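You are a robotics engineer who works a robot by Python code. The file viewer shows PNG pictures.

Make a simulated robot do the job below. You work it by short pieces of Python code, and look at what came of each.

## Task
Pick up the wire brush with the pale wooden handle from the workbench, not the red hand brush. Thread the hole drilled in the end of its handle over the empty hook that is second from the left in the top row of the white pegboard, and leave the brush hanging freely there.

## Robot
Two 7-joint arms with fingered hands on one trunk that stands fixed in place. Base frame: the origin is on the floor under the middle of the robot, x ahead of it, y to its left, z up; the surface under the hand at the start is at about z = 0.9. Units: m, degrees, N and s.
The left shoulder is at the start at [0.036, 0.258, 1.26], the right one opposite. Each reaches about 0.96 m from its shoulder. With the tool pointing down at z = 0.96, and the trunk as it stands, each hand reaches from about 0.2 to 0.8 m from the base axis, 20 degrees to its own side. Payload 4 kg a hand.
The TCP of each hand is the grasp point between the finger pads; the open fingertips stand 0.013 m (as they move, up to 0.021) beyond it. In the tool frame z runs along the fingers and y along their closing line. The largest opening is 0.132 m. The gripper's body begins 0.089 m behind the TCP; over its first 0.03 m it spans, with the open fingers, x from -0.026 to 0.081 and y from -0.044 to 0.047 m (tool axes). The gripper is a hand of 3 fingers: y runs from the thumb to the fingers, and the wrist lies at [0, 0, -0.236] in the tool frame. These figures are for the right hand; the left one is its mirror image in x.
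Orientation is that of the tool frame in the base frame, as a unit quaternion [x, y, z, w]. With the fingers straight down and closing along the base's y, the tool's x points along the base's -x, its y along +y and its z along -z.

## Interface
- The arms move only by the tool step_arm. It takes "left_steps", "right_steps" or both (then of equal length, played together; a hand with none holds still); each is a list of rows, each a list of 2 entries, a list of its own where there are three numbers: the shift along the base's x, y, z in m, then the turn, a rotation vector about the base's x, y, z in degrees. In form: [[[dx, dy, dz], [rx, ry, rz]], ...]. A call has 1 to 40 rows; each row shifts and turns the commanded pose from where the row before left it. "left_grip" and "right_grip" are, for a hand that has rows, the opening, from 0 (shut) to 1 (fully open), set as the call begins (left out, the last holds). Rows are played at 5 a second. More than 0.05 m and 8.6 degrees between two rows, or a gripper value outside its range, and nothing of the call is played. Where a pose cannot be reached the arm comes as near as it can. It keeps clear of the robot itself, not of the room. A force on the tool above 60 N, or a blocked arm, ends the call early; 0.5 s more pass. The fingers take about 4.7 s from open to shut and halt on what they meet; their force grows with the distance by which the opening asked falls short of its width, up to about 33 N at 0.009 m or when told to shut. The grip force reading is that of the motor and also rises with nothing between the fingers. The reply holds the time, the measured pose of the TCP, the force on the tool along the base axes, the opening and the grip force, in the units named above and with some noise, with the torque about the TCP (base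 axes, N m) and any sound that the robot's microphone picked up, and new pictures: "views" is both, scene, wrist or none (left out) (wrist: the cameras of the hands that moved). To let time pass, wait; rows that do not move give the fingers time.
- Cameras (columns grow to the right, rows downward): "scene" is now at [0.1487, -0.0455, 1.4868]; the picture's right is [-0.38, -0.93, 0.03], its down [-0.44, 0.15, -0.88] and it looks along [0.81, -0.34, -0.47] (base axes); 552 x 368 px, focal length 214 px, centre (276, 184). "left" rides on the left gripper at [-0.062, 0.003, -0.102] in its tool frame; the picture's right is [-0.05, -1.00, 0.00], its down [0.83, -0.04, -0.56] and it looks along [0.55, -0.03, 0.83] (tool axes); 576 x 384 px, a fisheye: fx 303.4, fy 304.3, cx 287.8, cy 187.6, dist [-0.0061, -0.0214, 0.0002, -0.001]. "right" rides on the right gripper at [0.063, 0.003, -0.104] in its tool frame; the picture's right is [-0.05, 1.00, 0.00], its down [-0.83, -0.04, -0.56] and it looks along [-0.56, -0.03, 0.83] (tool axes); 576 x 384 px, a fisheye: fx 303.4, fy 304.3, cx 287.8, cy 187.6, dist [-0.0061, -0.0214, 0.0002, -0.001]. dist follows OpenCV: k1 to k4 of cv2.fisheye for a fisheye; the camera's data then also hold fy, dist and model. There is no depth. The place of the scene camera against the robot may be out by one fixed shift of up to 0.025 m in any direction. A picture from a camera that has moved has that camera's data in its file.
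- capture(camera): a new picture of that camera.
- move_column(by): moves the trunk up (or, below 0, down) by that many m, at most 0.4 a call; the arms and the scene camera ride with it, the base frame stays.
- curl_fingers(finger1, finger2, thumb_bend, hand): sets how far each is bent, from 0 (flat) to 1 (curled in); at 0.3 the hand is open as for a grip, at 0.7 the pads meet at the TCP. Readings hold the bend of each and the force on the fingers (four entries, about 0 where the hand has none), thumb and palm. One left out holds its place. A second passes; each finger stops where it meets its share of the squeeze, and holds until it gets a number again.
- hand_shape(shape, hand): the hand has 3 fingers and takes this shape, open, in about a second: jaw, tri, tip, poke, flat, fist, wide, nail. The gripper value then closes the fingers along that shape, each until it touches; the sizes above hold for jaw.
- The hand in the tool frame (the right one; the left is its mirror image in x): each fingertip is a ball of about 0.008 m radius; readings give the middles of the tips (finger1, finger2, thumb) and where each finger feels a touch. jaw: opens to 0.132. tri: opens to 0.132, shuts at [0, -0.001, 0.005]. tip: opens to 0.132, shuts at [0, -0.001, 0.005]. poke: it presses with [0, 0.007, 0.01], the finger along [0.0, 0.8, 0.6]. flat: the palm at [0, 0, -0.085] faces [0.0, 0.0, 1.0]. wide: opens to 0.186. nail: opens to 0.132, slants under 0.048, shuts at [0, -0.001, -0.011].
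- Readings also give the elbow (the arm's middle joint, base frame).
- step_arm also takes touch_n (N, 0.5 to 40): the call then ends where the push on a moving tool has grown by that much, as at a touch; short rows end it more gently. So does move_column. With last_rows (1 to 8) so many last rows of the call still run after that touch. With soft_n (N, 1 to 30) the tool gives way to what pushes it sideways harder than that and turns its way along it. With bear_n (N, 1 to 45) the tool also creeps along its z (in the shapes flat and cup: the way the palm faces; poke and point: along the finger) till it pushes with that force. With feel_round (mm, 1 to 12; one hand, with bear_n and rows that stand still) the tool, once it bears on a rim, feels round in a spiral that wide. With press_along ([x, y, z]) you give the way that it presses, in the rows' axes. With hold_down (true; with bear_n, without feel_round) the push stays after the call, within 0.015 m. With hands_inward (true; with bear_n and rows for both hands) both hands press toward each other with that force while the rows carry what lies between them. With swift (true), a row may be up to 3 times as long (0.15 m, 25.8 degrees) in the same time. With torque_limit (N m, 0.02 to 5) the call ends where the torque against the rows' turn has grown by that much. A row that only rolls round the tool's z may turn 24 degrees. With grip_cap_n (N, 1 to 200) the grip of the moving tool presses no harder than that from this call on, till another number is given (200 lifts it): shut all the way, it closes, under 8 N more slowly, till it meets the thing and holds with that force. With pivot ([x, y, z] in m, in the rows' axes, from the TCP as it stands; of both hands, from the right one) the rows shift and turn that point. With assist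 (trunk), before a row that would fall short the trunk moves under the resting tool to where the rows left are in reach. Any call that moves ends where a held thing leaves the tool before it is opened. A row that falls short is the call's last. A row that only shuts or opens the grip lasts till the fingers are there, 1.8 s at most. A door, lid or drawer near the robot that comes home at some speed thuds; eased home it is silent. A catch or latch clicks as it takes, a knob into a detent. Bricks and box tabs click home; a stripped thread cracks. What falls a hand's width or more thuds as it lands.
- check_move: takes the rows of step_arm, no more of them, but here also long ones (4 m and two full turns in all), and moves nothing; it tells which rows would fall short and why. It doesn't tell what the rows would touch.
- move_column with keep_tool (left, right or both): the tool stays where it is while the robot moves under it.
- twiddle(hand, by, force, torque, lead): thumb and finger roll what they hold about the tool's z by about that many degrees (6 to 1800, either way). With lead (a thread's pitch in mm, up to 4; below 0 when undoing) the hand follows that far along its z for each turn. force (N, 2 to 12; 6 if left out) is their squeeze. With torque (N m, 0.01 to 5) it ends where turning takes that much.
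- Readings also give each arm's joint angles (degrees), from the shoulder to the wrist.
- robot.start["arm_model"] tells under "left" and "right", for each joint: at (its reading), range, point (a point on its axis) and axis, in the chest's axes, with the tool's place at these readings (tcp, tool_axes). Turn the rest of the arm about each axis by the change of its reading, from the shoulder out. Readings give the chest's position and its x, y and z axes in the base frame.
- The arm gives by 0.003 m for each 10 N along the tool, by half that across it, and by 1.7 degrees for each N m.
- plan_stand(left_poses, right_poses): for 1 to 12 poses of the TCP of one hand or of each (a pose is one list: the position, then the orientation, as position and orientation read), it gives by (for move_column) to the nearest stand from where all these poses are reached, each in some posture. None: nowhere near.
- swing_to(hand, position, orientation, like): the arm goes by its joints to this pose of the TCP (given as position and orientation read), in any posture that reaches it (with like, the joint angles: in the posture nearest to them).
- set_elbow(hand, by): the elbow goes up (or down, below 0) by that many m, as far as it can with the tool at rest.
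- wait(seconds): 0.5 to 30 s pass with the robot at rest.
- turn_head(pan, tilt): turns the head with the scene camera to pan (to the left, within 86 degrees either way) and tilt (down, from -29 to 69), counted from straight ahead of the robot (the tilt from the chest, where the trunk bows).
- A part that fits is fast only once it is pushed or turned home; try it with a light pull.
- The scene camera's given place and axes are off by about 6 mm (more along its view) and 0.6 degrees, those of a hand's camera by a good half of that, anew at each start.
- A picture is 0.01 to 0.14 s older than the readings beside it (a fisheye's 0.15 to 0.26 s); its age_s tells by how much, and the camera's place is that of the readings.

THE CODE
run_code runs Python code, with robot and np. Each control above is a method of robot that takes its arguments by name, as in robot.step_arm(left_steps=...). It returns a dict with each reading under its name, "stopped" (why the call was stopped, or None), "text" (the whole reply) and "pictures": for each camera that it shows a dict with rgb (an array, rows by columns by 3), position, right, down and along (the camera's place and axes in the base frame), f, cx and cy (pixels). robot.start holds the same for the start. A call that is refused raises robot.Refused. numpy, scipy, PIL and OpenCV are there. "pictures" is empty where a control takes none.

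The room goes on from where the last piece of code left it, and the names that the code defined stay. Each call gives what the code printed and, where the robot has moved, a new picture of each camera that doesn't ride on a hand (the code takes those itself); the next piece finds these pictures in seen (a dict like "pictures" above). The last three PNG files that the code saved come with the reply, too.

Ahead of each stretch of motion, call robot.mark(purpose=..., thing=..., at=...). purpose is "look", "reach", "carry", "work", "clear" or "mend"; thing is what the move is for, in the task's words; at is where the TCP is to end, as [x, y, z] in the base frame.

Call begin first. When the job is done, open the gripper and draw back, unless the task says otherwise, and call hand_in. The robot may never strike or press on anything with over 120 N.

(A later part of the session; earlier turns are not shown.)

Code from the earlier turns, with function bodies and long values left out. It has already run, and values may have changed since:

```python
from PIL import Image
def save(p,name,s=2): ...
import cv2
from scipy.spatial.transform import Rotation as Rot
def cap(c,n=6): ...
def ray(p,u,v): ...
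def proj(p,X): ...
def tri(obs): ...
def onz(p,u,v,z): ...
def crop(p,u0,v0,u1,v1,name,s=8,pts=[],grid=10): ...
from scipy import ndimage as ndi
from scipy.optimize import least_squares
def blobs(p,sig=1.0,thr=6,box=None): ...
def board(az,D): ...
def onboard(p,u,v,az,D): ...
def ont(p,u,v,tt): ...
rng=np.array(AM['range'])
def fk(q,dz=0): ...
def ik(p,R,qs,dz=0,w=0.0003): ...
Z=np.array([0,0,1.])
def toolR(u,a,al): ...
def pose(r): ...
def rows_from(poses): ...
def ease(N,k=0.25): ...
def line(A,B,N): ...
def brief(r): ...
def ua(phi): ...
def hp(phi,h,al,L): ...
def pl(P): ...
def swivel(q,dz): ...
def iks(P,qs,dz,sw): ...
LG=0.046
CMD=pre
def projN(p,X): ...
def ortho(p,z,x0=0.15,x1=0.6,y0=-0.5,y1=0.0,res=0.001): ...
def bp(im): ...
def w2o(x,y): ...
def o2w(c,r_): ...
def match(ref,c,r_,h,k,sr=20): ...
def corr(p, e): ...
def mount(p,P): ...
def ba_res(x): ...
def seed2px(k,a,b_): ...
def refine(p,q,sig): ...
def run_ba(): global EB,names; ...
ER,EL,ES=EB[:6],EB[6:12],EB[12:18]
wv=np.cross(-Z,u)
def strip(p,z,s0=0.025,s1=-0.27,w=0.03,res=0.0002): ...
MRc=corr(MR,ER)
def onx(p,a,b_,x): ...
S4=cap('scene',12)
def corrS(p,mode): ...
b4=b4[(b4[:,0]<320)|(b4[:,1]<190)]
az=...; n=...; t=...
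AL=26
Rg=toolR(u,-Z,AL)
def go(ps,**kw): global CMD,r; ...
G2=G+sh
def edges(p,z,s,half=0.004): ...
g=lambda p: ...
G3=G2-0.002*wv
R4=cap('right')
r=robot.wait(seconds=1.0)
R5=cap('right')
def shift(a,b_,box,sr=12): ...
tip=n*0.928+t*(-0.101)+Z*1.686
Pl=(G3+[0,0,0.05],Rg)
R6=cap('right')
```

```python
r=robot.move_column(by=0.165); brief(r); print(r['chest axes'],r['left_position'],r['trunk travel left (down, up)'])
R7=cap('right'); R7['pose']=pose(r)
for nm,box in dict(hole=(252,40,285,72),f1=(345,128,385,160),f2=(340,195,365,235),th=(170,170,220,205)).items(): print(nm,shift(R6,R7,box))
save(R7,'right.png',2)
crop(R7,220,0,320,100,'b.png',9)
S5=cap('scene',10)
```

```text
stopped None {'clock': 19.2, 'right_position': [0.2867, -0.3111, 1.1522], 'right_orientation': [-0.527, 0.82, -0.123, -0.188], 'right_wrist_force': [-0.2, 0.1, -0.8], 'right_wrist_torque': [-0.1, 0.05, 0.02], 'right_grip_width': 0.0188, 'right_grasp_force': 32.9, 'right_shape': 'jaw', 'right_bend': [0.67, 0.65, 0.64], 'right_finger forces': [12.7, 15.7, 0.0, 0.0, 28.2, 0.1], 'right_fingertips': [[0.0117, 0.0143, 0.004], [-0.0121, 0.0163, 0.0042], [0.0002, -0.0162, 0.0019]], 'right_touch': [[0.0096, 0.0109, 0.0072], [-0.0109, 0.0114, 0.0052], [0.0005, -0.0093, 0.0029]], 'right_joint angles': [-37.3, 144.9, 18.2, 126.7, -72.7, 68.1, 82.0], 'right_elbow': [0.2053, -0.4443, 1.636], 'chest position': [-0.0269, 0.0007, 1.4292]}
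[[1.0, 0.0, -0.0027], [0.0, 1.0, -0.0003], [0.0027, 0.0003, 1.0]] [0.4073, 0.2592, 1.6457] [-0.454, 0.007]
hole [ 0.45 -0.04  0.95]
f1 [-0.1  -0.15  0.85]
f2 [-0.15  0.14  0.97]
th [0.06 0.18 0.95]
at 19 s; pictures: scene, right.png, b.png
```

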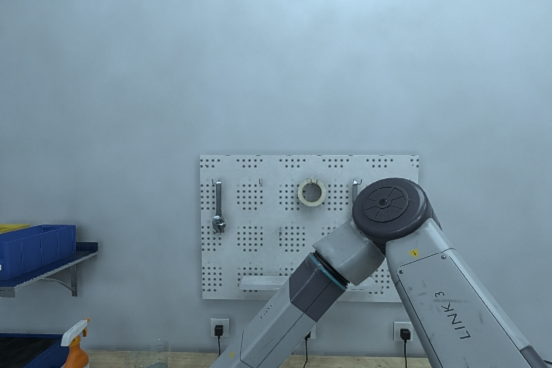

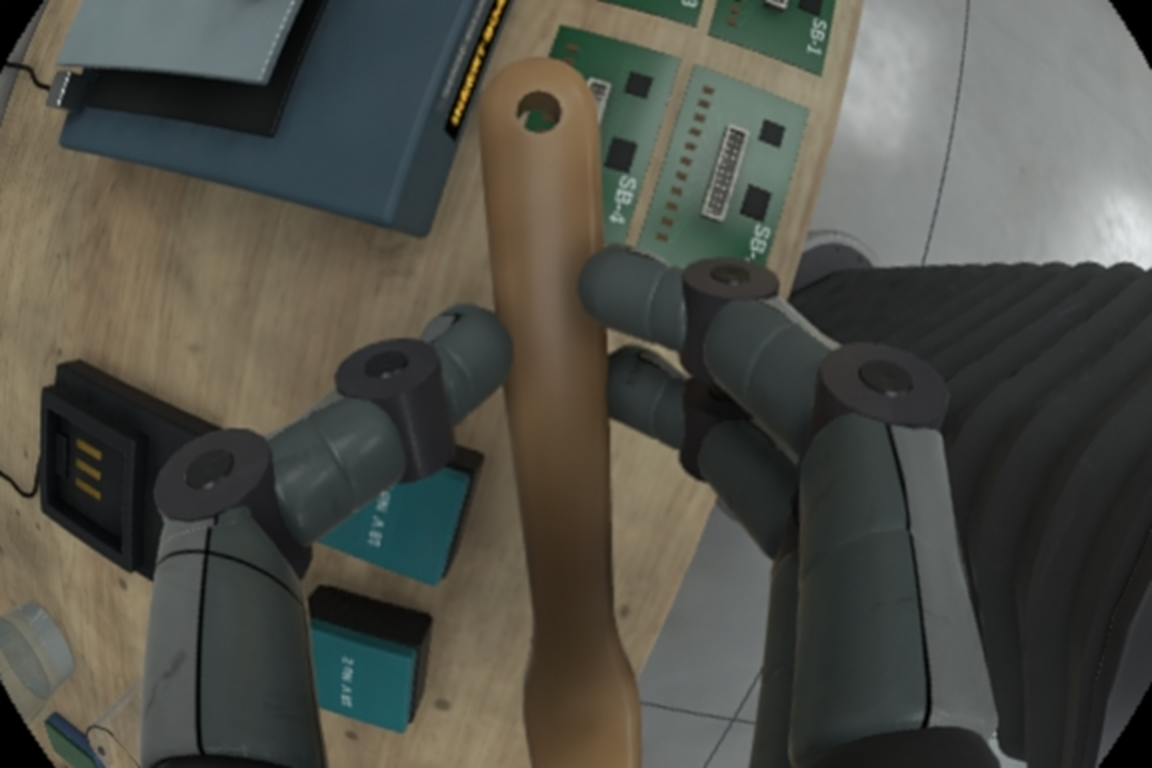

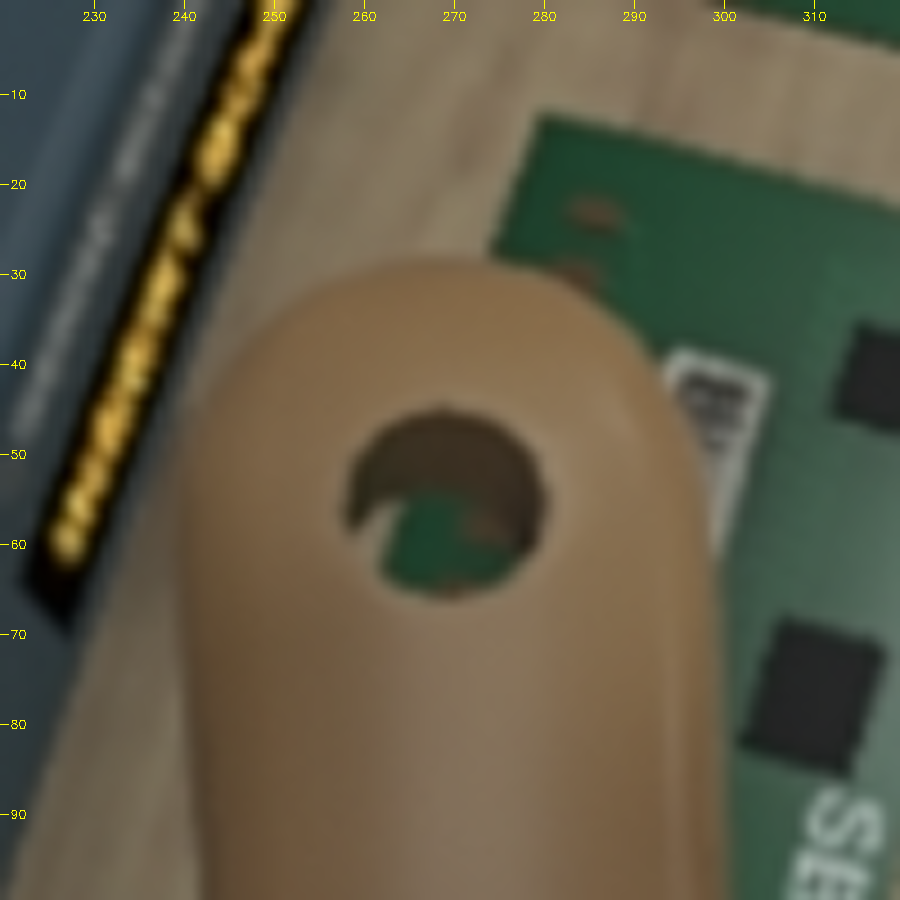

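```python
Rc=np.array(r['chest axes']).T; pc0=np.array(r['chest position']); qn=np.array(r['right_joint angles'])
CMD=(Pl[0]+[0,0,0.165],Rg); print(fk(qn)[0],pose(r)[0],CMD[0])
c4=corrS(S4,1);c5=corrS(S5,1)
b5=blobs(S5,1.0,6,(201,156,330,295))
for DD in np.arange(0.99,1.05,0.01):
    Q4=np.array([onboard(c4,*q,az,DD) for q in b4]);Q5=np.array([onboard(c5,*q,az,DD) for q in b5])
    d=Q5[:,None]-Q4[None]; i=np.linalg.norm(d,axis=2).argmin(1); dd=d[np.arange(len(Q5)),i]; print(round(DD,3),np.median(dd,0))
crop(S5,245,168,280,195,'a.png',24,grid=5)
# brush in the hand
def inhand(near,far,rng_=0.1175,th=0.0132):
    o,d=ray(MRc,*near); Pn=o+d*rng_
    o,d2=ray(MRc,*far); b_=d2@(Pn-o); s_=b_+np.sqrt(th**2-(np.sum((Pn-o)**2)-b_**2)); Pf=o+d2*s_
    return Pn,Pf,(Pf-Pn)/th
Pn,Pf,aT=inhand((269.2,55.4),(267.7,63.6));print(Pn,Pf,aT,np.degrees(np.arcsin(aT[:2])))
print('R3',inhand((261.3,45),(264,54.5),0.1188))
AL=24.5;LG=0.043
def arc():
    return [(55,tip+0.015*Z-0.009*n),(55,tip),(45,tip-0.01*Z+0.006*n),(30,tip+0.01*n-0.018*Z),(15,tip+0.02*n-0.02*Z),(8,tip+0.03*n-0.02*Z),(0,tip+0.04*n-0.02*Z)]
ps=[CMD,hp(45,tip-0.15*n,AL,LG)]+[hp(phi,h,AL,LG) for phi,h in arc()]
print(robot.check_move(right_steps=rows_from(ps))['text'])
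for sw,q in [(50,None),(65,None),(80,None),(140,1),(160,1)]:
    q=np.array([-22,142,40,51,-91,75,-48.]) if q is None else np.array([99,20,-14,60,-12,-104,112.]); s=''
    for phi,h in [arc()[i] for i in (0,3,4,6)]:
        q,e=iks(hp(phi,h,AL,LG),q,0,sw); ok=np.all((q>rng[:,0])&(q<rng[:,1])) and e<1e-3
        s+=f" {q.round(0).astype(int).tolist()}{'' if ok else 'X'}"
    print(sw,s)
```

```text
[ 0.2855 -0.3103  1.1544] [ 0.2867 -0.3111  1.1522] [ 0.2896 -0.3114  1.1535]
0.99 [0.0018 0.0068]
1.0 [0.0014 0.0048]
1.01 [0.0011 0.0029]
1.02 [0.0008 0.0009]
1.03 [ 0.0004 -0.001 ]
1.04 [ 0.0001 -0.003 ]
1.05 [-0.0002 -0.0049]
[0.0422 0.0004 0.018 ] [ 0.0368 -0.0012  0.0299] [-0.4077 -0.1219  0.905 ] [-24.0585  -7.0036]
R3 (array([ 0.0463, -0.0024,  0.0196]), array([ 0.0406, -0.0026,  0.0316]), array([-0.4282, -0.014 ,  0.9036]))
right hand would fall short: row 8 (row 8: joint 2, 5 at its end (1 is at the shoulder); short by 0.003 m and 2.0 degrees; another posture of the arm reaches the last pose; with assist the robot looks for a place from which the rows are in reach)
right fingertips at the last pose, as now bent (base frame): [[0.737, -0.629, 1.636], [0.743, -0.638, 1.615], [0.76, -0.61, 1.625]]
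50  [-32, 150, 29, 41, -80, 65, -49]X [-32, 141, 33, 67, -126, 55, -13] [-38, 138, 36, 72, -153, 58, 5] [-49, 137, 42, 67, -177, 61, 19]X
65  [-38, 145, 51, 41, -99, 72, -49] [-39, 133, 52, 68, -137, 62, -19] [-46, 130, 54, 73, -161, 61, -4] [-57, 130, 60, 68, -186, 60, 10]X
80  [-45, 141, 73, 42, -116, 78, -51] [-52, 127, 74, 70, -147, 67, -27] [-59, 124, 77, 75, -169, 63, -14]X [-69, 126, 81, 70, -193, 59, 1]X
140  [103, 35, 306, 57, -338, -94, 132]X [77, 41, 320, 75, -366, -75, 140]X [69, 42, 324, 72, -384, -59, 151]X [67, 40, 326, 58, -412, -43, 174]X
160  [98, 27, 326, 54, -356, -95, 124]X [72, 29, 339, 72, -379, -72, 128]X [64, 29, 343, 70, -395, -54, 139]X [63, 29, 348, 57, -426, -35, 166]X
at 19 s; pictures: scene, a.png
```

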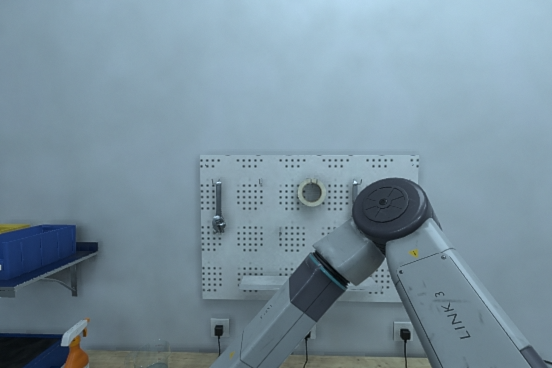

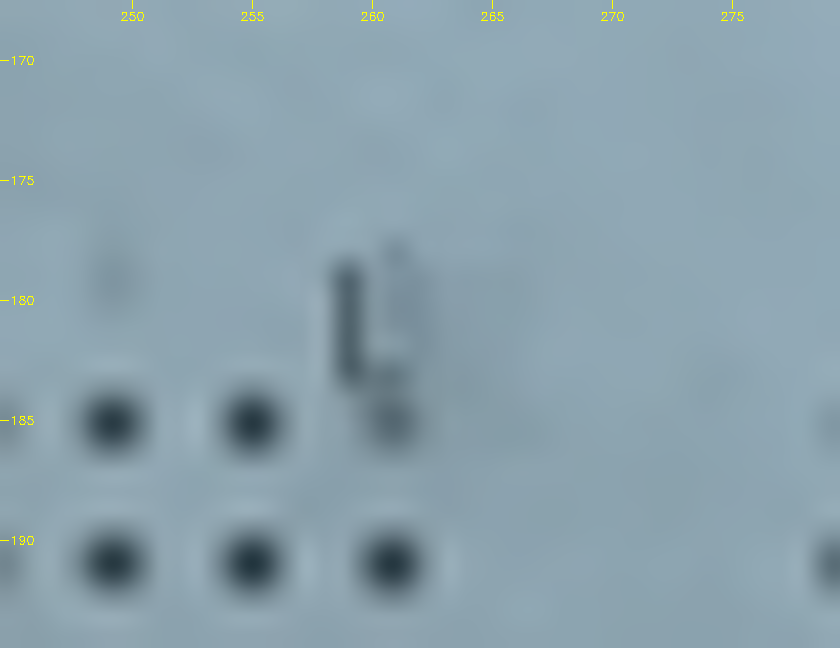

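```python
D=1.024
tip,e=tri([(c4,269.8,115.7),(c5,259,178.7)]);print(tip,e,tip@n,tip@t)
print('bend',tri([(c4,269.7,121.3),(c5,259.1,183.2)])[0]@np.array([n,t,Z]).T)
# brush frame in the tool: u (to the hole), a (hole axis)
HcT=(Pn+Pf)/2
o,d=ray(MRc,290.5,352); Xs=o+d*((HcT-o)@aT)/(d@aT); uT=HcT-Xs; print(np.linalg.norm(uT)); uT/=np.linalg.norm(uT); print(uT,HcT)
def BT(): return np.array([uT,np.cross(aT,uT),aT]).T
def hp2(phi,h,psi=0,roll=0):
    uu,aa=ua(phi); W=np.array([uu,np.cross(aa,uu),aa]).T
    W=W@Rot.from_euler('zx',[psi,roll],degrees=True).as_matrix()
    R=W@BT().T; return h-R@HcT,R
sh_=fk(qn)[2][1]
for phi in [50,55,60]:
    for psi in [-30,-20,-10,0,10]:
        P=hp2(phi,tip+0.012*Z-0.007*n,psi); print(phi,psi,round(np.linalg.norm(P[0]-0.236*P[1][:,2]-sh_),3),end=' | ')
    print()
def wrap(q): return (q+180)%360-180
for sw in [140,160,178]:
    q=np.array([99,20,-14,60,-12,-104,112.]); s=''
    for phi,h in [(30,tip-0.16*n-0.02*Z)]+[arc()[i] for i in (0,3,4,6)]:
        q,e=iks(hp2(phi,h),ik(*hp2(phi,h),np.array([90,27,-25,60,-5,-90,125.]))[0],0,sw); q=wrap(q); ok=np.all((q>rng[:,0])&(q<rng[:,1])) and e<1e-3
        s+=f" {q.round(0).astype(int).tolist()}{'' if ok else 'X'}"
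    print(sw,s)
for psi in [0,-15]:
    ps=[CMD,hp2(45,tip-0.15*n)]+[hp2(phi,h,psi*phi/55) for phi,h in arc()]
    print(robot.check_move(right_steps=rows_from(ps))['text'])
```

```text
[ 0.7232 -0.5951  1.6872] [np.float64(0.0002), np.float64(0.0002)] 0.9311789614612677 -0.10032286918874388
bend [ 0.9404 -0.1007  1.6699]
0.13466596251766355
[ 0.9126 -0.0204  0.4084] [ 0.0395 -0.0004  0.0239]
50 -30 0.64 | 50 -20 0.644 | 50 -10 0.653 | 50 0 0.667 | 50 10 0.684 | 
55 -30 0.658 | 55 -20 0.661 | 55 -10 0.67 | 55 0 0.683 | 55 10 0.701 | 
60 -30 0.677 | 60 -20 0.68 | 60 -10 0.688 | 60 0 0.701 | 60 10 0.719 | 
140  [69, 35, -34, 100, -20, -104, 133] [106, 30, -57, 50, 17, -96, 131] [80, 38, -42, 70, -11, -79, 141] [72, 38, -38, 67, -29, -65, 152] [70, 37, -36, 54, -54, -50, 174]X
160  [64, 19, -19, 98, -36, -97, 119] [101, 23, -38, 46, -1, -95, 124] [75, 26, -22, 67, -26, -75, 130] [67, 27, -18, 65, -43, -58, 142] [65, 27, -14, 52, -72, -42, 169]
178  [62, 4, -7, 96, -50, -87, 110] [99, 16, -20, 42, -19, -93, 117] [73, 15, -6, 65, -40, -69, 122] [66, 16, -2, 64, -55, -51, 134] [65, 17, 5, 52, -90, -33, 167]
every row is in reach
right fingertips at the last pose, as now bent (base frame): [[0.734, -0.626, 1.635], [0.739, -0.635, 1.613], [0.76, -0.61, 1.623]]
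every row is in reach
right fingertips at the last pose, as now bent (base frame): [[0.734, -0.626, 1.634], [0.739, -0.635, 1.613], [0.76, -0.61, 1.623]]
at 19 s; pictures: scene
```

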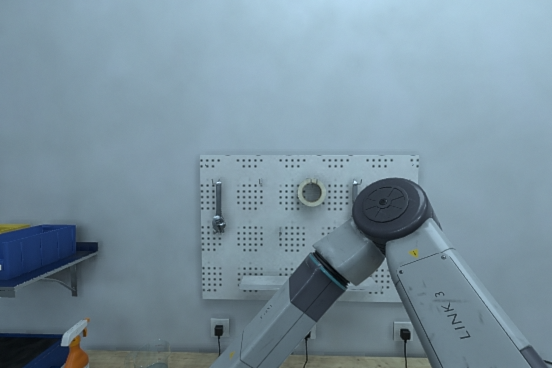

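```python
cases=[(58,tip+0.015*Z-0.009*n),(52,tip+0.015*Z-0.009*n),(55,tip),(30,tip+0.01*n-0.018*Z),(15,tip+0.02*n-0.02*Z),(6,tip+0.04*n-0.02*Z),(0,tip+0.04*n-0.02*Z)]
for psi in [0,-15]:
  for phi,h in cases:
    P=hp2(phi,h,psi*phi/55); out=[]
    q=ik(*P,np.array([-32,141,33,60,-120,58,-20.]))[0]
    for sw in range(30,115,5):
        q,e=iks(P,q,0,sw); m=np.minimum(q-rng[:,0],rng[:,1]-q).min()
        if m>0 and e<1e-3: out.append((sw,int(m)))
    print(psi,phi,out)
qt=np.array([66,27,-27,99,-28,-101,126.])
for s_ in np.linspace(0,1,11):
    p_,R_,pts=fk(qn+(qt-qn)*s_); print(p_.round(2),'u',(R_@uT).round(2),'head',(p_+R_@(HcT-0.256*uT)).round(2),'el',pts[3].round(2))
```

```text
0 58 []
0 52 [(65, 0), (70, 1), (75, 2), (80, 3), (85, 4), (90, 4), (95, 4), (100, 4), (105, 2), (110, 0)]
0 55 [(70, 0), (75, 1), (80, 2), (85, 2), (90, 3), (95, 3), (100, 3), (105, 2), (110, 0)]
0 30 [(45, 1), (50, 4), (55, 6), (60, 8), (65, 11), (70, 13), (75, 14), (80, 10), (85, 6), (90, 1)]
0 15 [(40, 1), (45, 3), (50, 6), (55, 8), (60, 5), (65, 2)]
0 6 [(40, 1), (45, 1)]
0 0 []
-15 58 [(65, 1), (70, 2), (75, 4), (80, 5), (85, 6), (90, 6), (95, 7), (100, 7), (105, 6), (110, 4)]
-15 52 [(55, 0), (60, 2), (65, 4), (70, 6), (75, 8), (80, 9), (85, 10), (90, 10), (95, 11), (100, 8), (105, 4), (110, 1)]
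-15 55 [(55, 0), (60, 2), (65, 4), (70, 5), (75, 7), (80, 8), (85, 9), (90, 9), (95, 10), (100, 7), (105, 4), (110, 1)]
-15 30 [(45, 2), (50, 5), (55, 8), (60, 11), (65, 13), (70, 15), (75, 17), (80, 13), (85, 8), (90, 3)]
-15 15 [(40, 1), (45, 4), (50, 7), (55, 8), (60, 5), (65, 1)]
-15 6 [(40, 2), (45, 0)]
-15 0 []
[ 0.29 -0.31  1.15] u [-0.4  -0.92  0.03] head [ 0.37 -0.12  1.14] el [ 0.21 -0.44  1.64]
[ 0.37 -0.27  1.18] u [-0.57 -0.68 -0.46] head [ 0.49 -0.12  1.28] el [ 0.15 -0.5   1.63]
[ 0.46 -0.24  1.27] u [-0.49 -0.25 -0.84] head [ 0.57 -0.19  1.44] el [ 0.09 -0.54  1.59]
[ 0.54 -0.25  1.39] u [-0.2   0.24 -0.95] head [ 0.59 -0.3   1.59] el [ 0.05 -0.58  1.54]
[ 0.58 -0.31  1.51] u [ 0.14  0.65 -0.75] head [ 0.55 -0.44  1.67] el [ 0.04 -0.59  1.48]
[ 0.58 -0.39  1.61] u [ 0.41  0.86 -0.32] head [ 0.5  -0.57  1.68] el [ 0.05 -0.6   1.41]
[ 0.57 -0.48  1.67] u [0.52 0.83 0.2 ] head [ 0.46 -0.65  1.63] el [ 0.08 -0.58  1.35]
[ 0.56 -0.54  1.68] u [0.49 0.61 0.62] head [ 0.46 -0.67  1.55] el [ 0.13 -0.56  1.31]
[ 0.57 -0.56  1.66] u [0.41 0.27 0.87] head [ 0.48 -0.63  1.48] el [ 0.19 -0.51  1.29]
[ 0.58 -0.53  1.64] u [ 0.35 -0.07  0.94] head [ 0.51 -0.52  1.44] el [ 0.25 -0.46  1.3 ]
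[ 0.59 -0.46  1.63] u [ 0.35 -0.35  0.87] head [ 0.52 -0.39  1.45] el [ 0.3  -0.4   1.33]
at 19 s; pictures: none, as the robot has not moved
```

```python
SO1=hp2(38,tip-0.075*n+0.025*Z+0.032*t,-10)
SO2=hp2(53,tip-0.028*ua(53)[1]+0.019*t,-15)
ps=line(CMD,SO1,21)
chk=ps+[SO2]+[hp2(phi,h,-15*phi/55) for phi,h in cases[:-1]]
print(robot.check_move(right_steps=rows_from(chk))['text'])
print(np.max([np.linalg.norm(x[0]) for x in rows_from(ps)]),np.max([np.linalg.norm(x[1]) for x in rows_from(ps)]))
if 'every row' in robot.check_move(right_steps=rows_from(chk))['text']:
    robot.mark(purpose="carry",thing="wire brush to the empty hook second from the left in the top row",at=hp2(55,tip,-15)[0].round(3).tolist())
    go(ps+[SO1]*2)
    R8=cap('right',8); R8['pose']=pose(r)
    save(R8,'right.png',2)
    c8=corr(R8,ER)
    crop(R8,170,0,320,110,'b.png',9,[proj(c8,tip)])
```

```text
every row is in reach
right fingertips at the last pose, as now bent (base frame): [[0.731, -0.624, 1.636], [0.734, -0.633, 1.613], [0.755, -0.608, 1.623]]
0.03963130796803158 5.265636484455135
stopped None {'clock': 24.5, 'left_mean force': [-0.04, 0.1, 0.01], 'right_position': [0.6189, -0.5441, 1.6801], 'right_orientation': [0.743, -0.246, 0.54, 0.31], 'right_wrist_force': [-0.1, 0.7, -1.8], 'right_mean force': [-0.06, -0.01, -1.33], 'right_wrist_torque': [-0.04, -0.08, 0.0], 'right_grip_width': 0.0183, 'right_grasp_force': 32.8, 'right_shape': 'jaw', 'right_bend': [0.67, 0.66, 0.64], 'right_finger forces': [11.0, 17.7, 0.0, 0.0, 29.5, 0.1], 'right_fingertips': [[0.0121, 0.012, 0.0043], [-0.0117, 0.015, 0.0049], [0.0, -0.0157, 0.003]], 'right_touch': [[0.0098, 0.0082, 0.0072], [-0.0105, 0.0102, 0.0038], [0.0002, -0.0112, 0.0032]], 'right_joint angles': [-17.2, 135.6, 36.7, 79.2, -117.8, 71.3, -34.3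], 'right_elbow': [0.1108, -0.4808, 1.6678], 'chest position': [-0.0262, -0.0012, 1.4288]}
err mm [-1.5  1.4  0.2] deg [0.04 0.03 0.18]
at 25 s; pictures: scene, right.png, b.png
```

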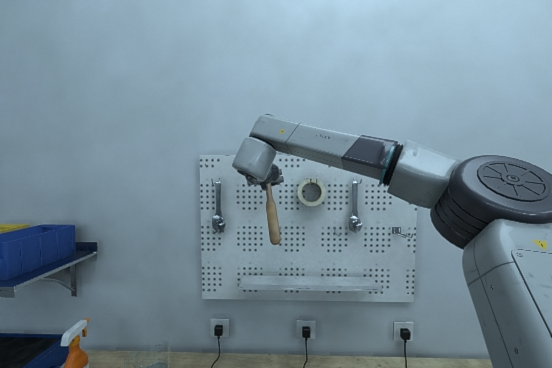

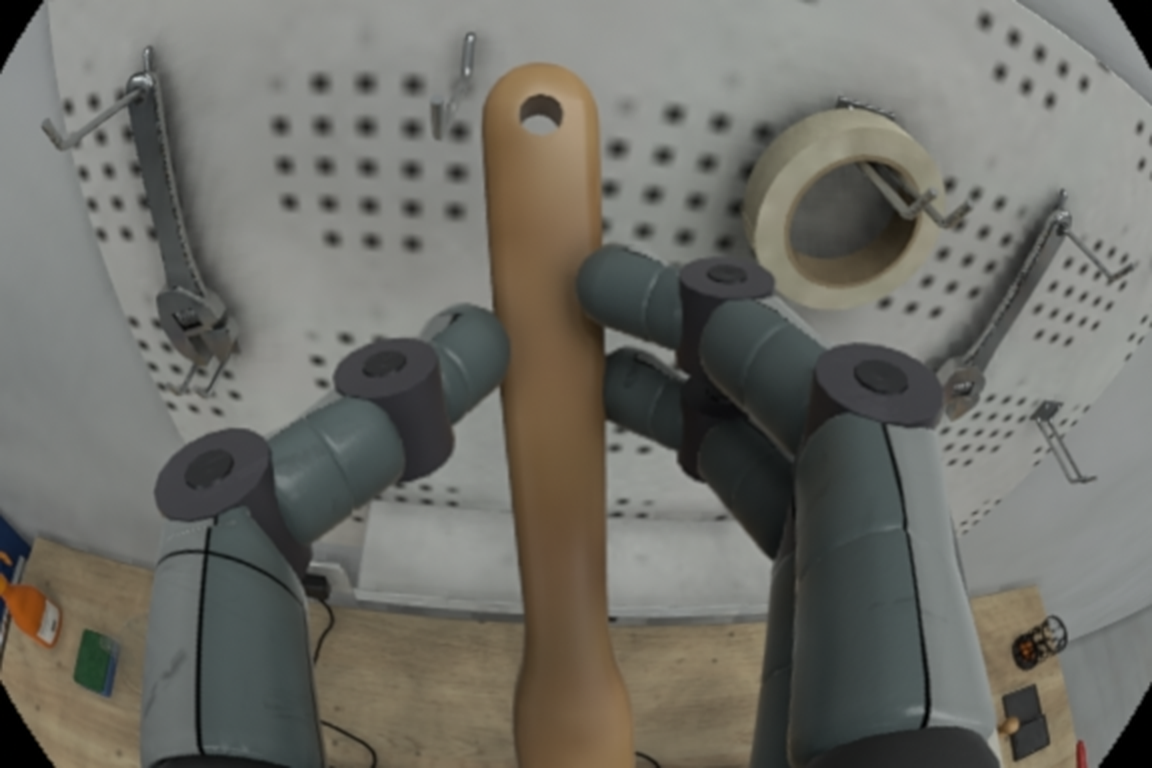

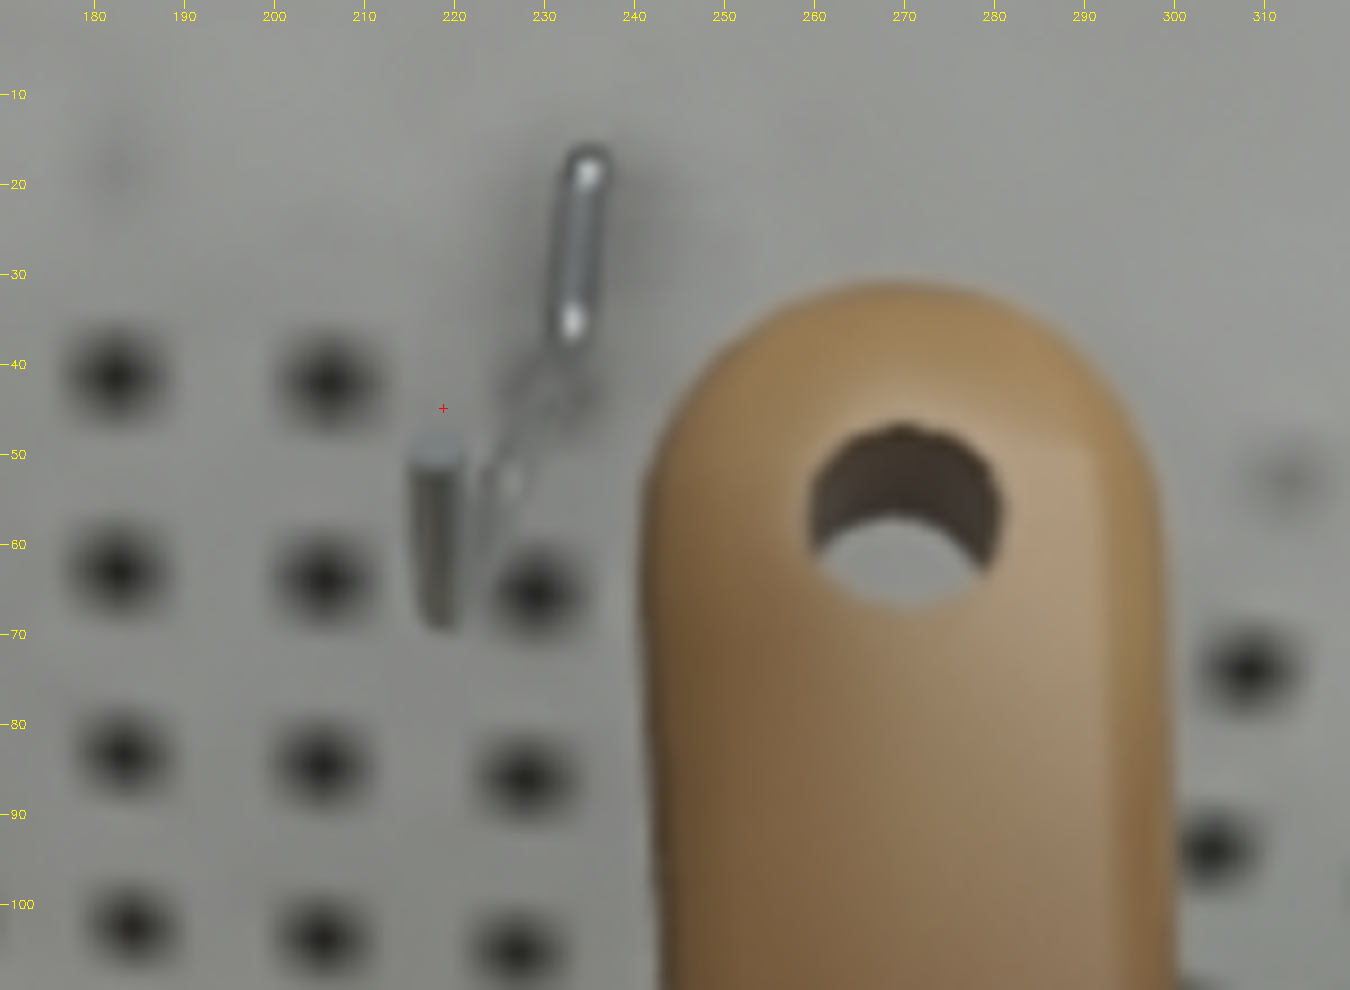

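```python
PIT=0.0254
def holes_fit(p,c,grid0=None,draw=None):
    # rectify onto the board, find hole centres there, map back to pixels
    res=0.001; ts=np.arange(-0.33,0.3,res); zs=np.arange(1.8,1.35,-res)
    X=D*n+ts[None,:,None]*t+zs[:,None,None]*Z
    uv=projN(c,X).astype(np.float32); im=cv2.remap(p['rgb'],uv[...,0],uv[...,1],cv2.INTER_CUBIC)
    gi=im.astype(float).mean(2); bb=blobs({'rgb':im},3.5,12); out=[]
    for x,y in bb:
        ang=np.linspace(0,2*np.pi,16,endpoint=False); ring=ndi.map_coordinates(gi,[y+11*np.sin(ang),x+11*np.cos(ang)],order=1)
        cen=gi[int(round(y)),int(round(x))]
        if ring.min()>0.86*ring.max() and cen<0.5*ring.mean() and ring.mean()>90: out.append((ts[0]+x*res,zs[0]-y*res))
    Q=np.array(out); px=projN(c,D*n+Q[:,:1]*t+Q[:,1:]*Z)
    if draw:
        im=im.copy()
        for a_,b_ in Q: cv2.circle(im,(int((a_-ts[0])/res),int((zs[0]-b_)/res)),8,(255,0,0),1)
        Image.fromarray(im).resize((1260,900)).save(draw)
    if grid0 is None: grid0=np.angle(np.exp(2j*np.pi*Q/PIT).mean(0))/2/np.pi*PIT
    idx=np.round((Q-grid0)/PIT); Qg=grid0+idx*PIT; Xg=D*n+Qg[:,:1]*t+Qg[:,1:]*Z
    s=least_squares(lambda e:(projN(corr(c,e),Xg)-px).ravel(),np.zeros(6),x_scale=0.001,loss='soft_l1',f_scale=0.3)
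    c2=corr(c,s.x); NTZ=np.array([n,t,Z])
    print(len(Q),'rms',np.sqrt(np.mean(s.fun**2)).round(2),'shift ntz mm',(NTZ@(c2['position']-c['position'])*1000).round(1),'turn',np.degrees(s.x[3:]).round(2))
    return c2,grid0
k8,GRID=holes_fit(R8,c8,None,'a.png')
NTZ=np.array([n,t,Z])
def ontp(c,a_,b_,tt):
    o,d=ray(c,a_,b_); return NTZ@(o+d*(tt-o@t)/(d@t))
print('hook2 base top',onboard(k8,235,18.5,az,D-0.002),'bottom',onboard(k8,233,36.5,az,D-0.002))
crop(R8,10,15,100,90,'b.png',12)
crop(R8,250,36,290,76,'c.png',22,grid=5)
```

```text
46 rms 1.08 shift ntz mm [-0.6 -4.2  2.5] turn [-0.41  0.33  0.36]
hook2 base top [-0.1032  1.6809] bottom [-0.1038  1.6622]
at 25 s; pictures: a.png, b.png, c.png
```

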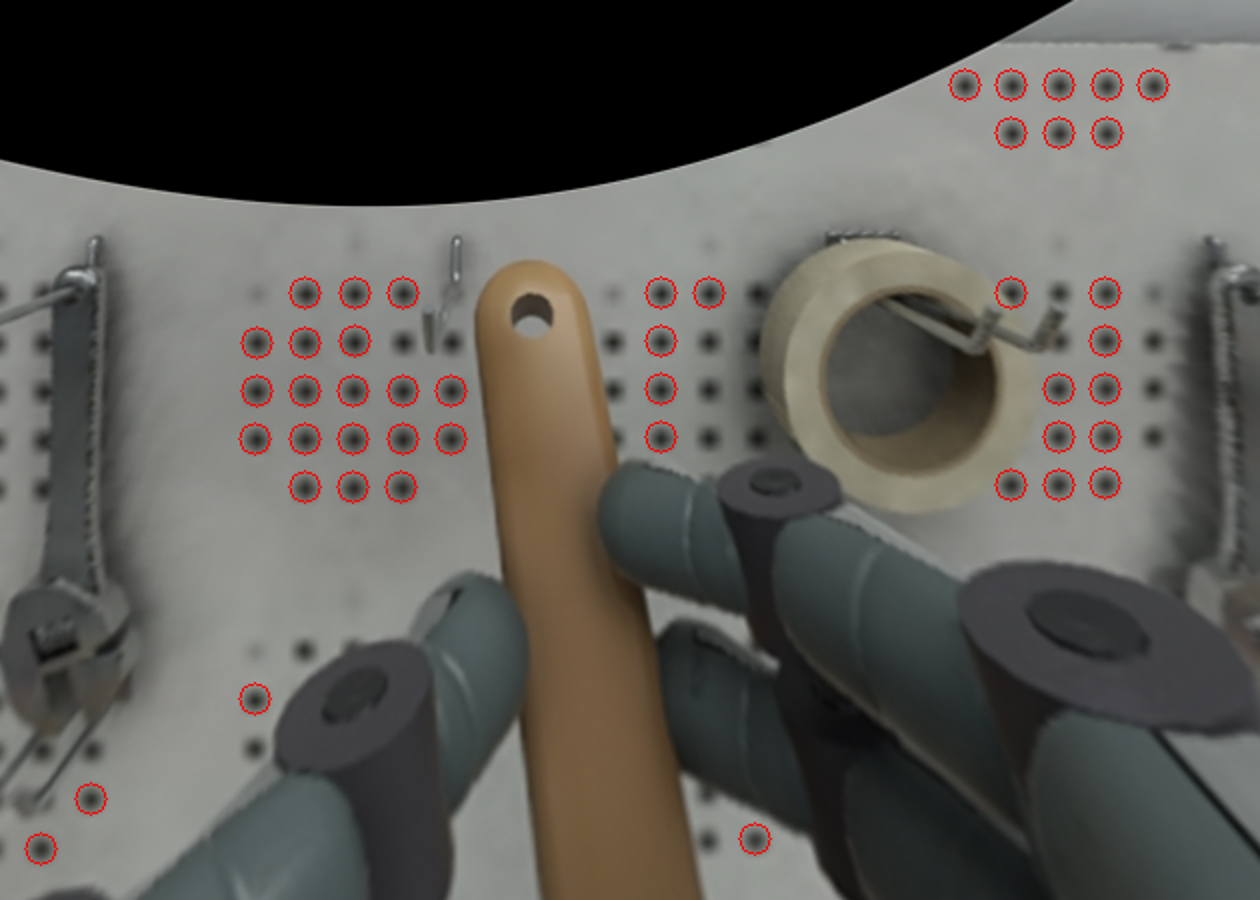

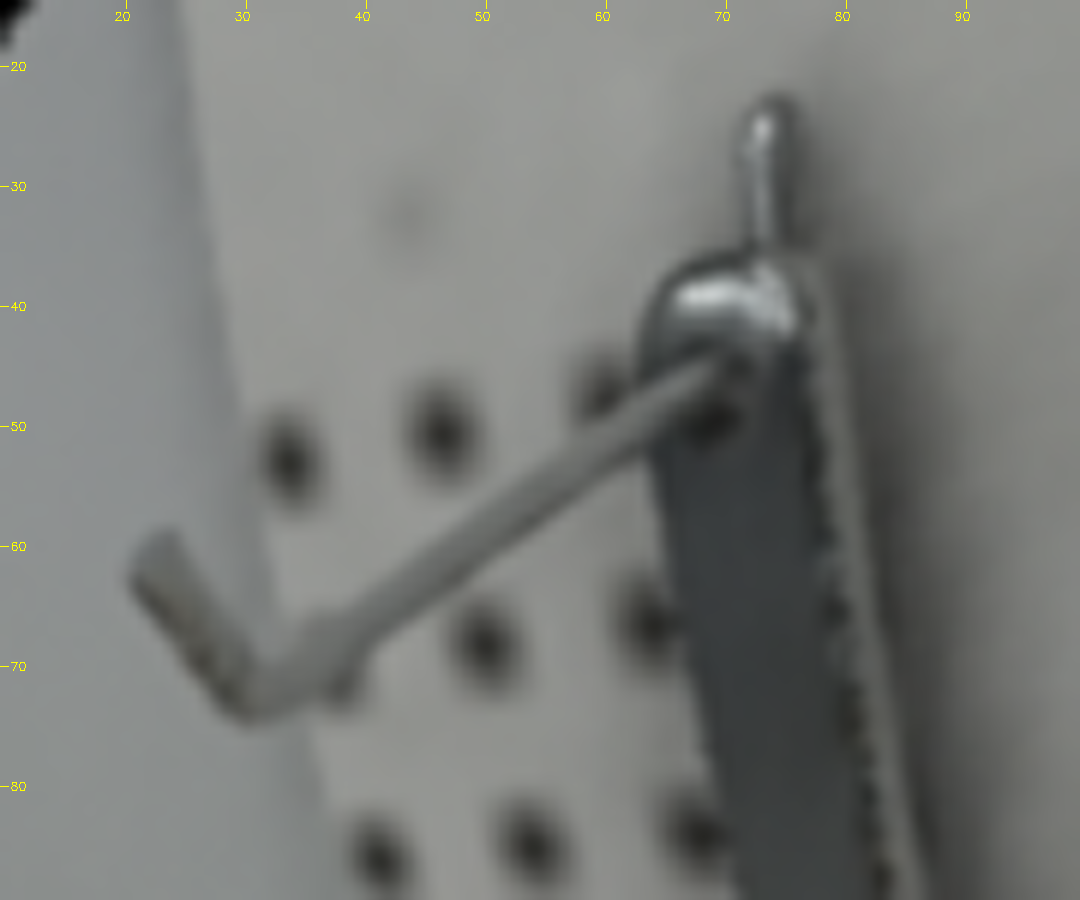

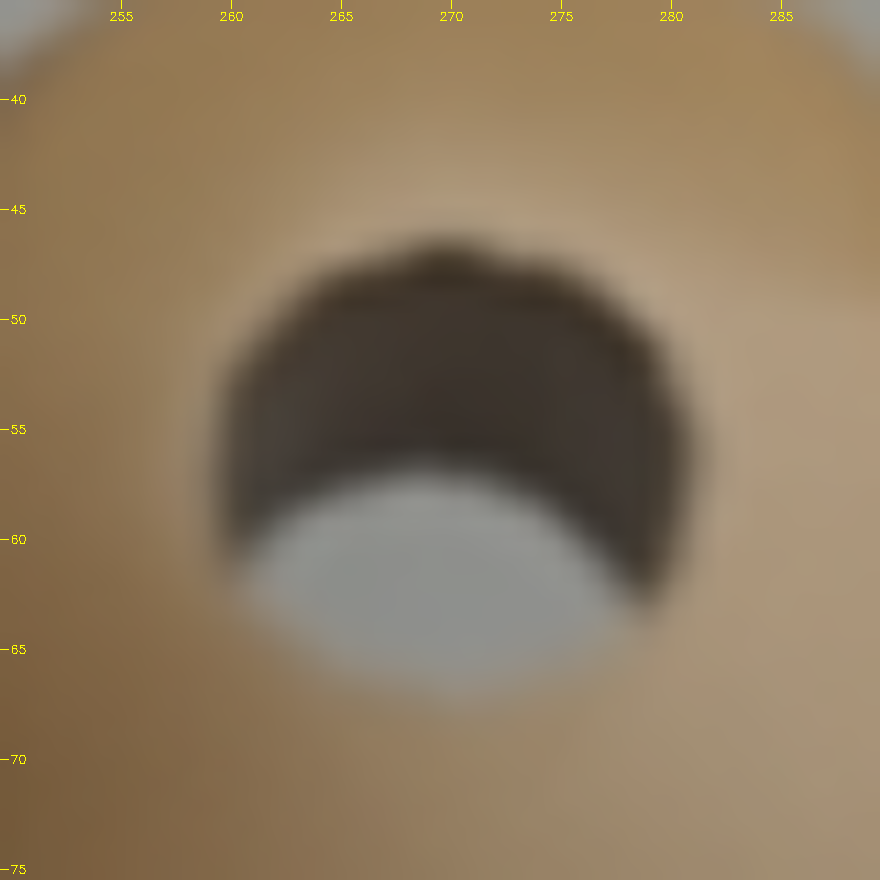

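```python
def find_holes(p,c):
    res=0.001; ts=np.arange(-0.38,0.35,res); zs=np.arange(1.8,1.25,-res)
    X=D*n+ts[None,:,None]*t+zs[:,None,None]*Z
    uv=projN(c,X).astype(np.float32); im=cv2.remap(p['rgb'],uv[...,0],uv[...,1],cv2.INTER_CUBIC)
    gi=im.astype(float).mean(2); bb=blobs({'rgb':im},3.5,11); out=[]
    for x,y in bb:
        ang=np.linspace(0,2*np.pi,16,endpoint=False); ring=ndi.map_coordinates(gi,[y+11*np.sin(ang),x+11*np.cos(ang)],order=1)
        if ring.min()>0.85*ring.max() and gi[int(round(y)),int(round(x))]<0.55*ring.mean() and ring.mean()>80: out.append((ts[0]+x*res,zs[0]-y*res))
    Q=np.array(out); px=projN(c,D*n+Q[:,:1]*t+Q[:,1:]*Z)
    I=np.round((Q-ORG)/TILE); i=np.round((Q-ORG-I*TILE)/(TILE*RAT))
    return px,I,i
ORG=np.array([-0.33+0.177,1.8-0.195]);TILE=0.1778;RAT=1/7.3
def gridX(I,i,rat=None,tile=None):
    Q=ORG+(tile or TILE)*(I+i*(rat or RAT)); return D*n+Q[:,:1]*t+Q[:,1:]*Z
px,I,i=find_holes(R8,c8)
s=least_squares(lambda e:(projN(corr(c8,e[:6]),gridX(I,i,e[6]))-px).ravel(),np.r_[np.zeros(6),RAT],x_scale=0.001,loss='soft_l1',f_scale=0.2)
print(len(px),s.x,1/s.x[6],np.sqrt(np.mean(s.fun**2))); RAT=s.x[6]
def locate(p,c=None):
    c0=corr(p,ER); c=c or c0; px,I,i=find_holes(p,c); X=gridX(I,i)
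    s=least_squares(lambda e:(projN(corr(c0,e),X)-px).ravel(),np.zeros(6),x_scale=0.001,loss='soft_l1',f_scale=0.2)
    c2=corr(c0,s.x); c2['holes']=(px,I,i)
    print(len(px),'rms',np.sqrt(np.mean(s.fun**2)).round(2),'shift ntz mm',(NTZ@(c2['position']-c0['position'])*1000).round(1),'turn',np.degrees(s.x[3:]).round(2))
    return c2
k8=locate(R8)
print('hook2 base top',onboard(k8,235,18.5,az,D-0.002),'bottom',onboard(k8,233,36.5,az,D-0.002))
t1=onboard(k8,74,24.8,az,D-0.002);print('hook1',t1)
for q in [(22.3,60.7),(30.8,72.3),(50,58.3),(69,45)]: print(q,ontp(k8,*q,t1[0]))
t2=onboard(k8,235,18.5,az,D-0.002)[0]
for q in [(218.2,49.3),(218.6,67)]: print(q,ontp(k8,*q,t2),onboard(k8,*q,az,0.931),onboard(k8,*q,az,0.941))
print(NTZ@k8['position'])
```

```text
66 [-0.0038  0.0002 -0.0009 -0.0004  0.0105  0.006   0.1363] 7.338542694278464 0.07645789927558548
66 rms 0.08 shift ntz mm [-0.7 -3.8 -0.1] turn [-0.02  0.6   0.34]
hook2 base top [-0.1019  1.6804] bottom [-0.1024  1.6618]
hook1 [-0.2794  1.6805]
(22.3, 60.7) [ 0.9312 -0.2794  1.6837]
(30.8, 72.3) [ 0.9389 -0.2794  1.6674]
(50, 58.3) [ 0.9712 -0.2794  1.6647]
(69, 45) [ 1.0074 -0.2794  1.6624]
(218.2, 49.3) [ 0.9308 -0.1019  1.6841] [-0.1019  1.684 ] [-0.1035  1.6799]
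(218.6, 67) [ 0.9361 -0.1019  1.6683] [-0.1012  1.6708] [-0.1027  1.666 ]
[ 0.7409 -0.0726  1.761 ]
at 25 s; pictures: none, as the robot has not moved
```

```python
def W3(a_,b_,c_): return a_*n+b_*t+c_*Z
TIP=W3(0.9310,-0.1019,1.6840); BEND=W3(0.9387,-0.1021,1.6672); rod=W3(np.cos(np.radians(4.5)),0,-np.sin(np.radians(4.5)))
def wire(rb=0.003):
    d1=(BEND-TIP)/np.linalg.norm(BEND-TIP); l=rb*np.tan(np.arccos(d1@rod)/2)
    a0=BEND-l*d1;a1=BEND+l*rod
    return np.vstack([np.linspace(TIP,a0,120),[(1-s)**2*a0+2*s*(1-s)*BEND+s*s*a1 for s in np.linspace(0,1,30)[1:-1]],np.linspace(a1,BEND+0.08*rod,500)])
def surf():
    Wp=wire(); T=np.gradient(Wp,axis=0);T/=np.linalg.norm(T,axis=1)[:,None]; N=np.cross(T,t)
    return np.vstack([Wp+0.002*N,Wp-0.002*N])
SF=surf()
def clear(phi,s):
    uu,aa=ua(phi); a_=(SF-BEND)@aa-s; m=np.abs(a_)<=0.0066
    if not m.any(): return None
    x=((SF-BEND)@uu)[m]; return 0.0085-(x.max()-x.min()),(x.max()+x.min())/2
print('s  ',*[f'{p:11d}' for p in range(60,5,-5)])
for s in [-24,-20,-16,-12,-9,-7,-5,-4,-3,-2,-1,0,1,2,3,4,5,7,9,12]:
    print(f'{s:3d}',*[(lambda c:f'{c[0]*1000:5.1f}/{c[1]*1000:5.1f}' if c else ' '*11)(clear(p,s/1000)) for p in range(60,5,-5)])
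def set_inhand(near,far,rg,shoulder):
    global Pn,Pf,aT,HcT,uT
    Pn,Pf,aT=inhand(near,far,rg); HcT=(Pn+Pf)/2
    o,d=ray(MRc,*shoulder); Xs=o+d*((HcT-o)@aT)/(d@aT); uT=HcT-Xs; uT/=np.linalg.norm(uT)
    print('HcT',HcT,'axis deg',np.degrees(np.arcsin(aT[:2])),'uT',uT)
set_inhand((270.3,56.85),(269.1,66.45),0.1198,(286.5,355))
```

```text
s            60          55          50          45          40          35          30          25          20          15          10
-24   4.4/  1.7   4.4/  3.2   8.2/  2.8   8.3/  4.5   8.4/  6.1                                                                        
-20   4.0/  1.5   3.6/  2.9   3.3/  4.2   3.0/  5.6   3.0/  7.0   3.0/  8.3   3.3/  9.7   6.9/  9.6   7.5/ 11.2                        
-16   3.7/  1.3   2.9/  2.5   2.2/  3.7   1.6/  4.8   1.0/  6.0   0.6/  7.1   0.4/  8.3   0.4/  9.5   0.7/ 10.7   1.3/ 11.9   4.6/ 12.1
-12   3.3/  1.1   2.2/  2.1   1.1/  3.1   0.1/  4.1  -0.8/  5.1  -1.7/  6.0  -2.4/  6.9  -3.0/  7.7  -3.4/  8.6  -3.6/  9.5  -3.5/ 10.4
 -9   3.3/  0.8   2.1/  1.6   0.8/  2.5  -0.6/  3.4  -2.2/  4.3  -3.4/  5.1  -4.5/  5.8  -5.5/  6.5  -6.3/  7.1  -7.2/  7.7  -7.8/  8.2
 -7   3.4/  0.7   2.2/  1.4   1.1/  2.1  -0.3/  2.8  -1.7/  3.5  -3.3/  4.4  -5.1/  5.3  -6.5/  6.0  -7.5/  6.5  -8.5/  7.0  -9.3/  7.4
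 -5   0.8/  2.0   1.7/  1.7   1.6/  1.8   0.5/  2.4  -0.7/  3.1  -2.1/  3.8  -3.7/  4.5  -5.5/  5.4  -7.7/  6.5  -8.7/  6.9  -9.7/  7.2
 -4  -0.6/  2.7   0.5/  2.3   1.4/  1.9   0.8/  2.2  -0.3/  2.8  -1.6/  3.5  -3.0/  4.2  -4.7/  5.0  -6.7/  6.0  -8.7/  6.9  -9.7/  7.2
 -3  -2.0/  3.4  -0.7/  2.9   0.4/  2.4   1.2/  2.0   0.2/  2.6  -1.0/  3.2  -2.3/  3.8  -3.9/  4.6  -5.7/  5.5  -7.9/  6.5  -9.7/  7.2
 -2  -3.6/  4.2  -1.9/  3.5  -0.6/  2.9   0.4/  2.5   0.7/  2.3  -0.4/  2.9  -1.6/  3.5  -3.0/  4.1  -4.7/  5.0  -6.7/  5.9  -9.2/  7.0
 -1  -5.0/  4.9  -3.1/  4.1  -1.6/  3.4  -0.4/  2.9   0.6/  2.4   0.2/  2.6  -0.8/  3.1  -2.1/  3.7  -3.6/  4.4  -5.5/  5.3  -7.8/  6.3
  0  -6.4/  5.6  -4.3/  4.7  -2.6/  3.9  -1.4/  3.3  -0.2/  2.8   0.7/  2.3  -0.2/  2.8  -1.3/  3.3  -2.6/  3.9  -4.3/  4.7  -6.3/  5.6
  1  -7.8/  6.3  -5.6/  5.3  -3.6/  4.4  -2.2/  3.7  -0.9/  3.1   0.2/  2.6   0.5/  2.4  -0.4/  2.9  -1.6/  3.4  -3.1/  4.1  -5.0/  4.9
  2  -9.4/  7.1  -6.8/  5.9  -4.7/  4.9  -3.0/  4.1  -1.6/  3.5  -0.4/  2.9   0.7/  2.4   0.4/  2.4  -0.6/  2.9  -1.8/  3.4  -3.4/  4.1
  3 -10.8/  7.8  -8.0/  6.5  -5.8/  5.5  -3.9/  4.6  -2.4/  3.9  -1.0/  3.2   0.2/  2.6   1.2/  2.0   0.4/  2.4  -0.6/  2.8  -2.1/  3.4
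  4 -12.2/  8.5  -9.2/  7.1  -6.8/  6.0  -4.7/  5.0  -3.0/  4.2  -1.6/  3.5  -0.3/  2.8   0.8/  2.2   1.4/  1.9   0.6/  2.2  -0.6/  2.7
  5 -13.6/  9.2 -10.4/  7.7  -7.8/  6.5  -5.5/  5.4  -3.7/  4.5  -2.2/  3.8  -0.8/  3.1   0.5/  2.4   1.6/  1.8   1.7/  1.6   0.8/  2.0
  7 -16.3/ 10.9 -12.6/  9.0  -9.6/  7.6  -7.1/  6.3  -5.1/  5.3  -3.3/  4.4  -1.7/  3.5  -0.3/  2.8   1.0/  2.1   2.2/  1.4   3.3/  0.7
  9 -17.6/ 13.1 -13.7/ 10.9 -10.4/  9.2  -7.9/  7.7  -5.8/  6.4  -3.8/  5.3  -2.2/  4.3  -0.6/  3.4   0.7/  2.5   2.0/  1.7   3.2/  0.9
 12 -17.5/ 17.5 -13.6/ 14.5 -10.5/ 12.2  -7.9/ 10.3  -5.8/  8.5  -3.8/  7.1  -2.2/  5.7  -0.7/  4.5   0.7/  3.3   2.0/  2.2   3.2/  1.2
HcT [ 0.0382 -0.0001  0.026 ] axis deg [-27.4219  -6.4251] uT [ 0.8864 -0.0052  0.4629]
at 25 s; pictures: none, as the robot has not moved
```

```python
def toolpose(k):
    Mw=np.array([k['right'],k['down'],k['along']]).T; Mt=np.array([MRc['right'],MRc['down'],MRc['along']]).T
    R=Rot.from_matrix(Mw@Mt.T).as_matrix(); return k['position']-R@MRc['position'],R
def cfg(phi,s,uo,psi,to=0):
    uu,aa=ua(phi); return hp2(phi,BEND+s/1000*aa+uo/1000*uu+to/1000*t,psi)
def state(k):
    p_,R_=toolpose(k); h=p_+R_@HcT; a_=R_@aT; u_=R_@uT
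    phi=np.degrees(np.arctan2(-a_[2],a_@n)); uu,aa=ua(phi)
    st=dict(phi=phi,s=(h-BEND)@aa*1000,u=(h-BEND)@uu*1000,t=(h-BEND)@t*1000,roll=np.degrees(np.arcsin(a_@t)),psi=np.degrees(np.arcsin(u_@t)))
    print({k_:round(float(v),1) for k_,v in st.items()}); return st
def to_cmd(P,k):
    p_,R_=toolpose(k); return CMD[0]+P[0]-p_,P[1]@R_.T@CMD[1]
state(k8)
PRE=to_cmd(cfg(56,-30.5,2.3,-18),k8)
print(NTZ@(toolpose(k8)[0]-CMD[0]))
# curved approach: the last part runs along the hole's axis
aa=ua(56)[1]; mid=PRE[0]-0.022*aa
ps=line(CMD,PRE,10); ss=ease(10)
ps=[((1-s_)**2*CMD[0]+2*s_*(1-s_)*mid+s_**2*PRE[0],P[1]) for s_,P in zip(ss,ps)]
PATH=[(57,-16,2.0,-18),(57,-7,1.1,-18),(52,-5,1.7,-17),(45,-3,2.0,-14),(35,0,2.3,-10),(25,3,2.0,-6),(19,5,1.8,-4),(13,7,1.1,-2),(9,30,2.4,0)]
chk=robot.check_move(right_steps=rows_from(ps+[to_cmd(cfg(*x),k8) for x in PATH]))['text'];print(chk)
off=toolpose(k8)[0]-CMD[0]
for P in ps: print((BT().T@(P[1].T@(TIP-P[0]-off)-HcT)*1000).round(1),end=' ')
print(ik(*PRE,np.array(r['right_joint angles'])))
def look(name='a.png',box=(215,0,325,100),s=10):
    global Rk,kk
    Rk=cap('right',8); kk=locate(Rk); state(kk)
    crop(Rk,*box,name,s,[proj(kk,TIP),proj(kk,BEND),proj(kk,BEND+0.03*rod),proj(kk,BEND+0.05*rod)])
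    crop(Rk,250,36,290,76,'c.png',22,[proj(kk,TIP)],grid=5)
if 'every row' in chk:
    go(ps+[PRE]*2); look(); R9,k9=Rk,kk
```

```text
{'phi': 41.3, 's': -90.5, 'u': -21.8, 't': 32.9, 'roll': 1.5, 'psi': -8.5}
[-0.0016 -0.0017  0.0001]
every row is in reach
right fingertips at the last pose, as now bent (base frame): [[0.73, -0.621, 1.634], [0.733, -0.63, 1.612], [0.754, -0.606, 1.622]]
[ 34.  -29.1  73.1] [ 31.5 -26.9  70.3] [ 26.1 -22.3  64.1] [ 19.2 -16.6  55.6] [ 13.2 -11.9  47.7] [ 8.3 -8.  40.2] [ 4.6 -4.9 33.1] [ 2.  -2.5 26.1] [ 0.7 -0.7 19.3] [ 0.5  0.3 14.5] [ 0.6  0.7 12.4] (array([-33.2918, 139.8511,  47.1213,  49.7497, -99.0431,  67.2067, -65.165 ]), np.float64(5.87608184739364e-06), np.float64(0.002223147459522438))
stopped None {'clock': 27.0, 'left_mean force': [0.16, 0.58, 0.54], 'right_position': [0.6808, -0.5728, 1.6741], 'right_orientation': [0.836, -0.186, 0.451, 0.252], 'right_wrist_force': [0.5, -0.5, -1.0], 'right_mean force': [-0.11, -0.16, -0.8], 'right_wrist_torque': [-0.04, -0.11, 0.01], 'right_grip_width': 0.0183, 'right_grasp_force': 33.0, 'right_shape': 'jaw', 'right_bend': [0.67, 0.66, 0.64], 'right_finger forces': [11.8, 17.4, 0.0, 0.0, 29.5, 0.0], 'right_fingertips': [[0.0121, 0.012, 0.0043], [-0.0117, 0.015, 0.0049], [0.0, -0.0157, 0.003]], 'right_touch': [[0.0098, 0.0089, 0.0068], [-0.0105, 0.0096, 0.0037], [0.0001, -0.0107, 0.0026]], 'right_joint angles': [-31.5, 140.2, 44.5, 50.6, -97.1, 66.6, -64.9], 'right_elbow': [0.175, -0.4604, 1.6522], 'chest position': [-0.0258, -0.0013, 1.4288]}
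err mm [-1.  -0.7  0.6] deg [ 0.2  -0.11  0.23]
55 rms 0.11 shift ntz mm [-1.2 -3.5  0.2] turn [-0.14  0.4   0.52]
{'phi': 56.1, 's': -31.3, 'u': 3.5, 't': -0.3, 'roll': -0.2, 'psi': -17.7}
at 27 s; pictures: scene, a.png, c.png
```

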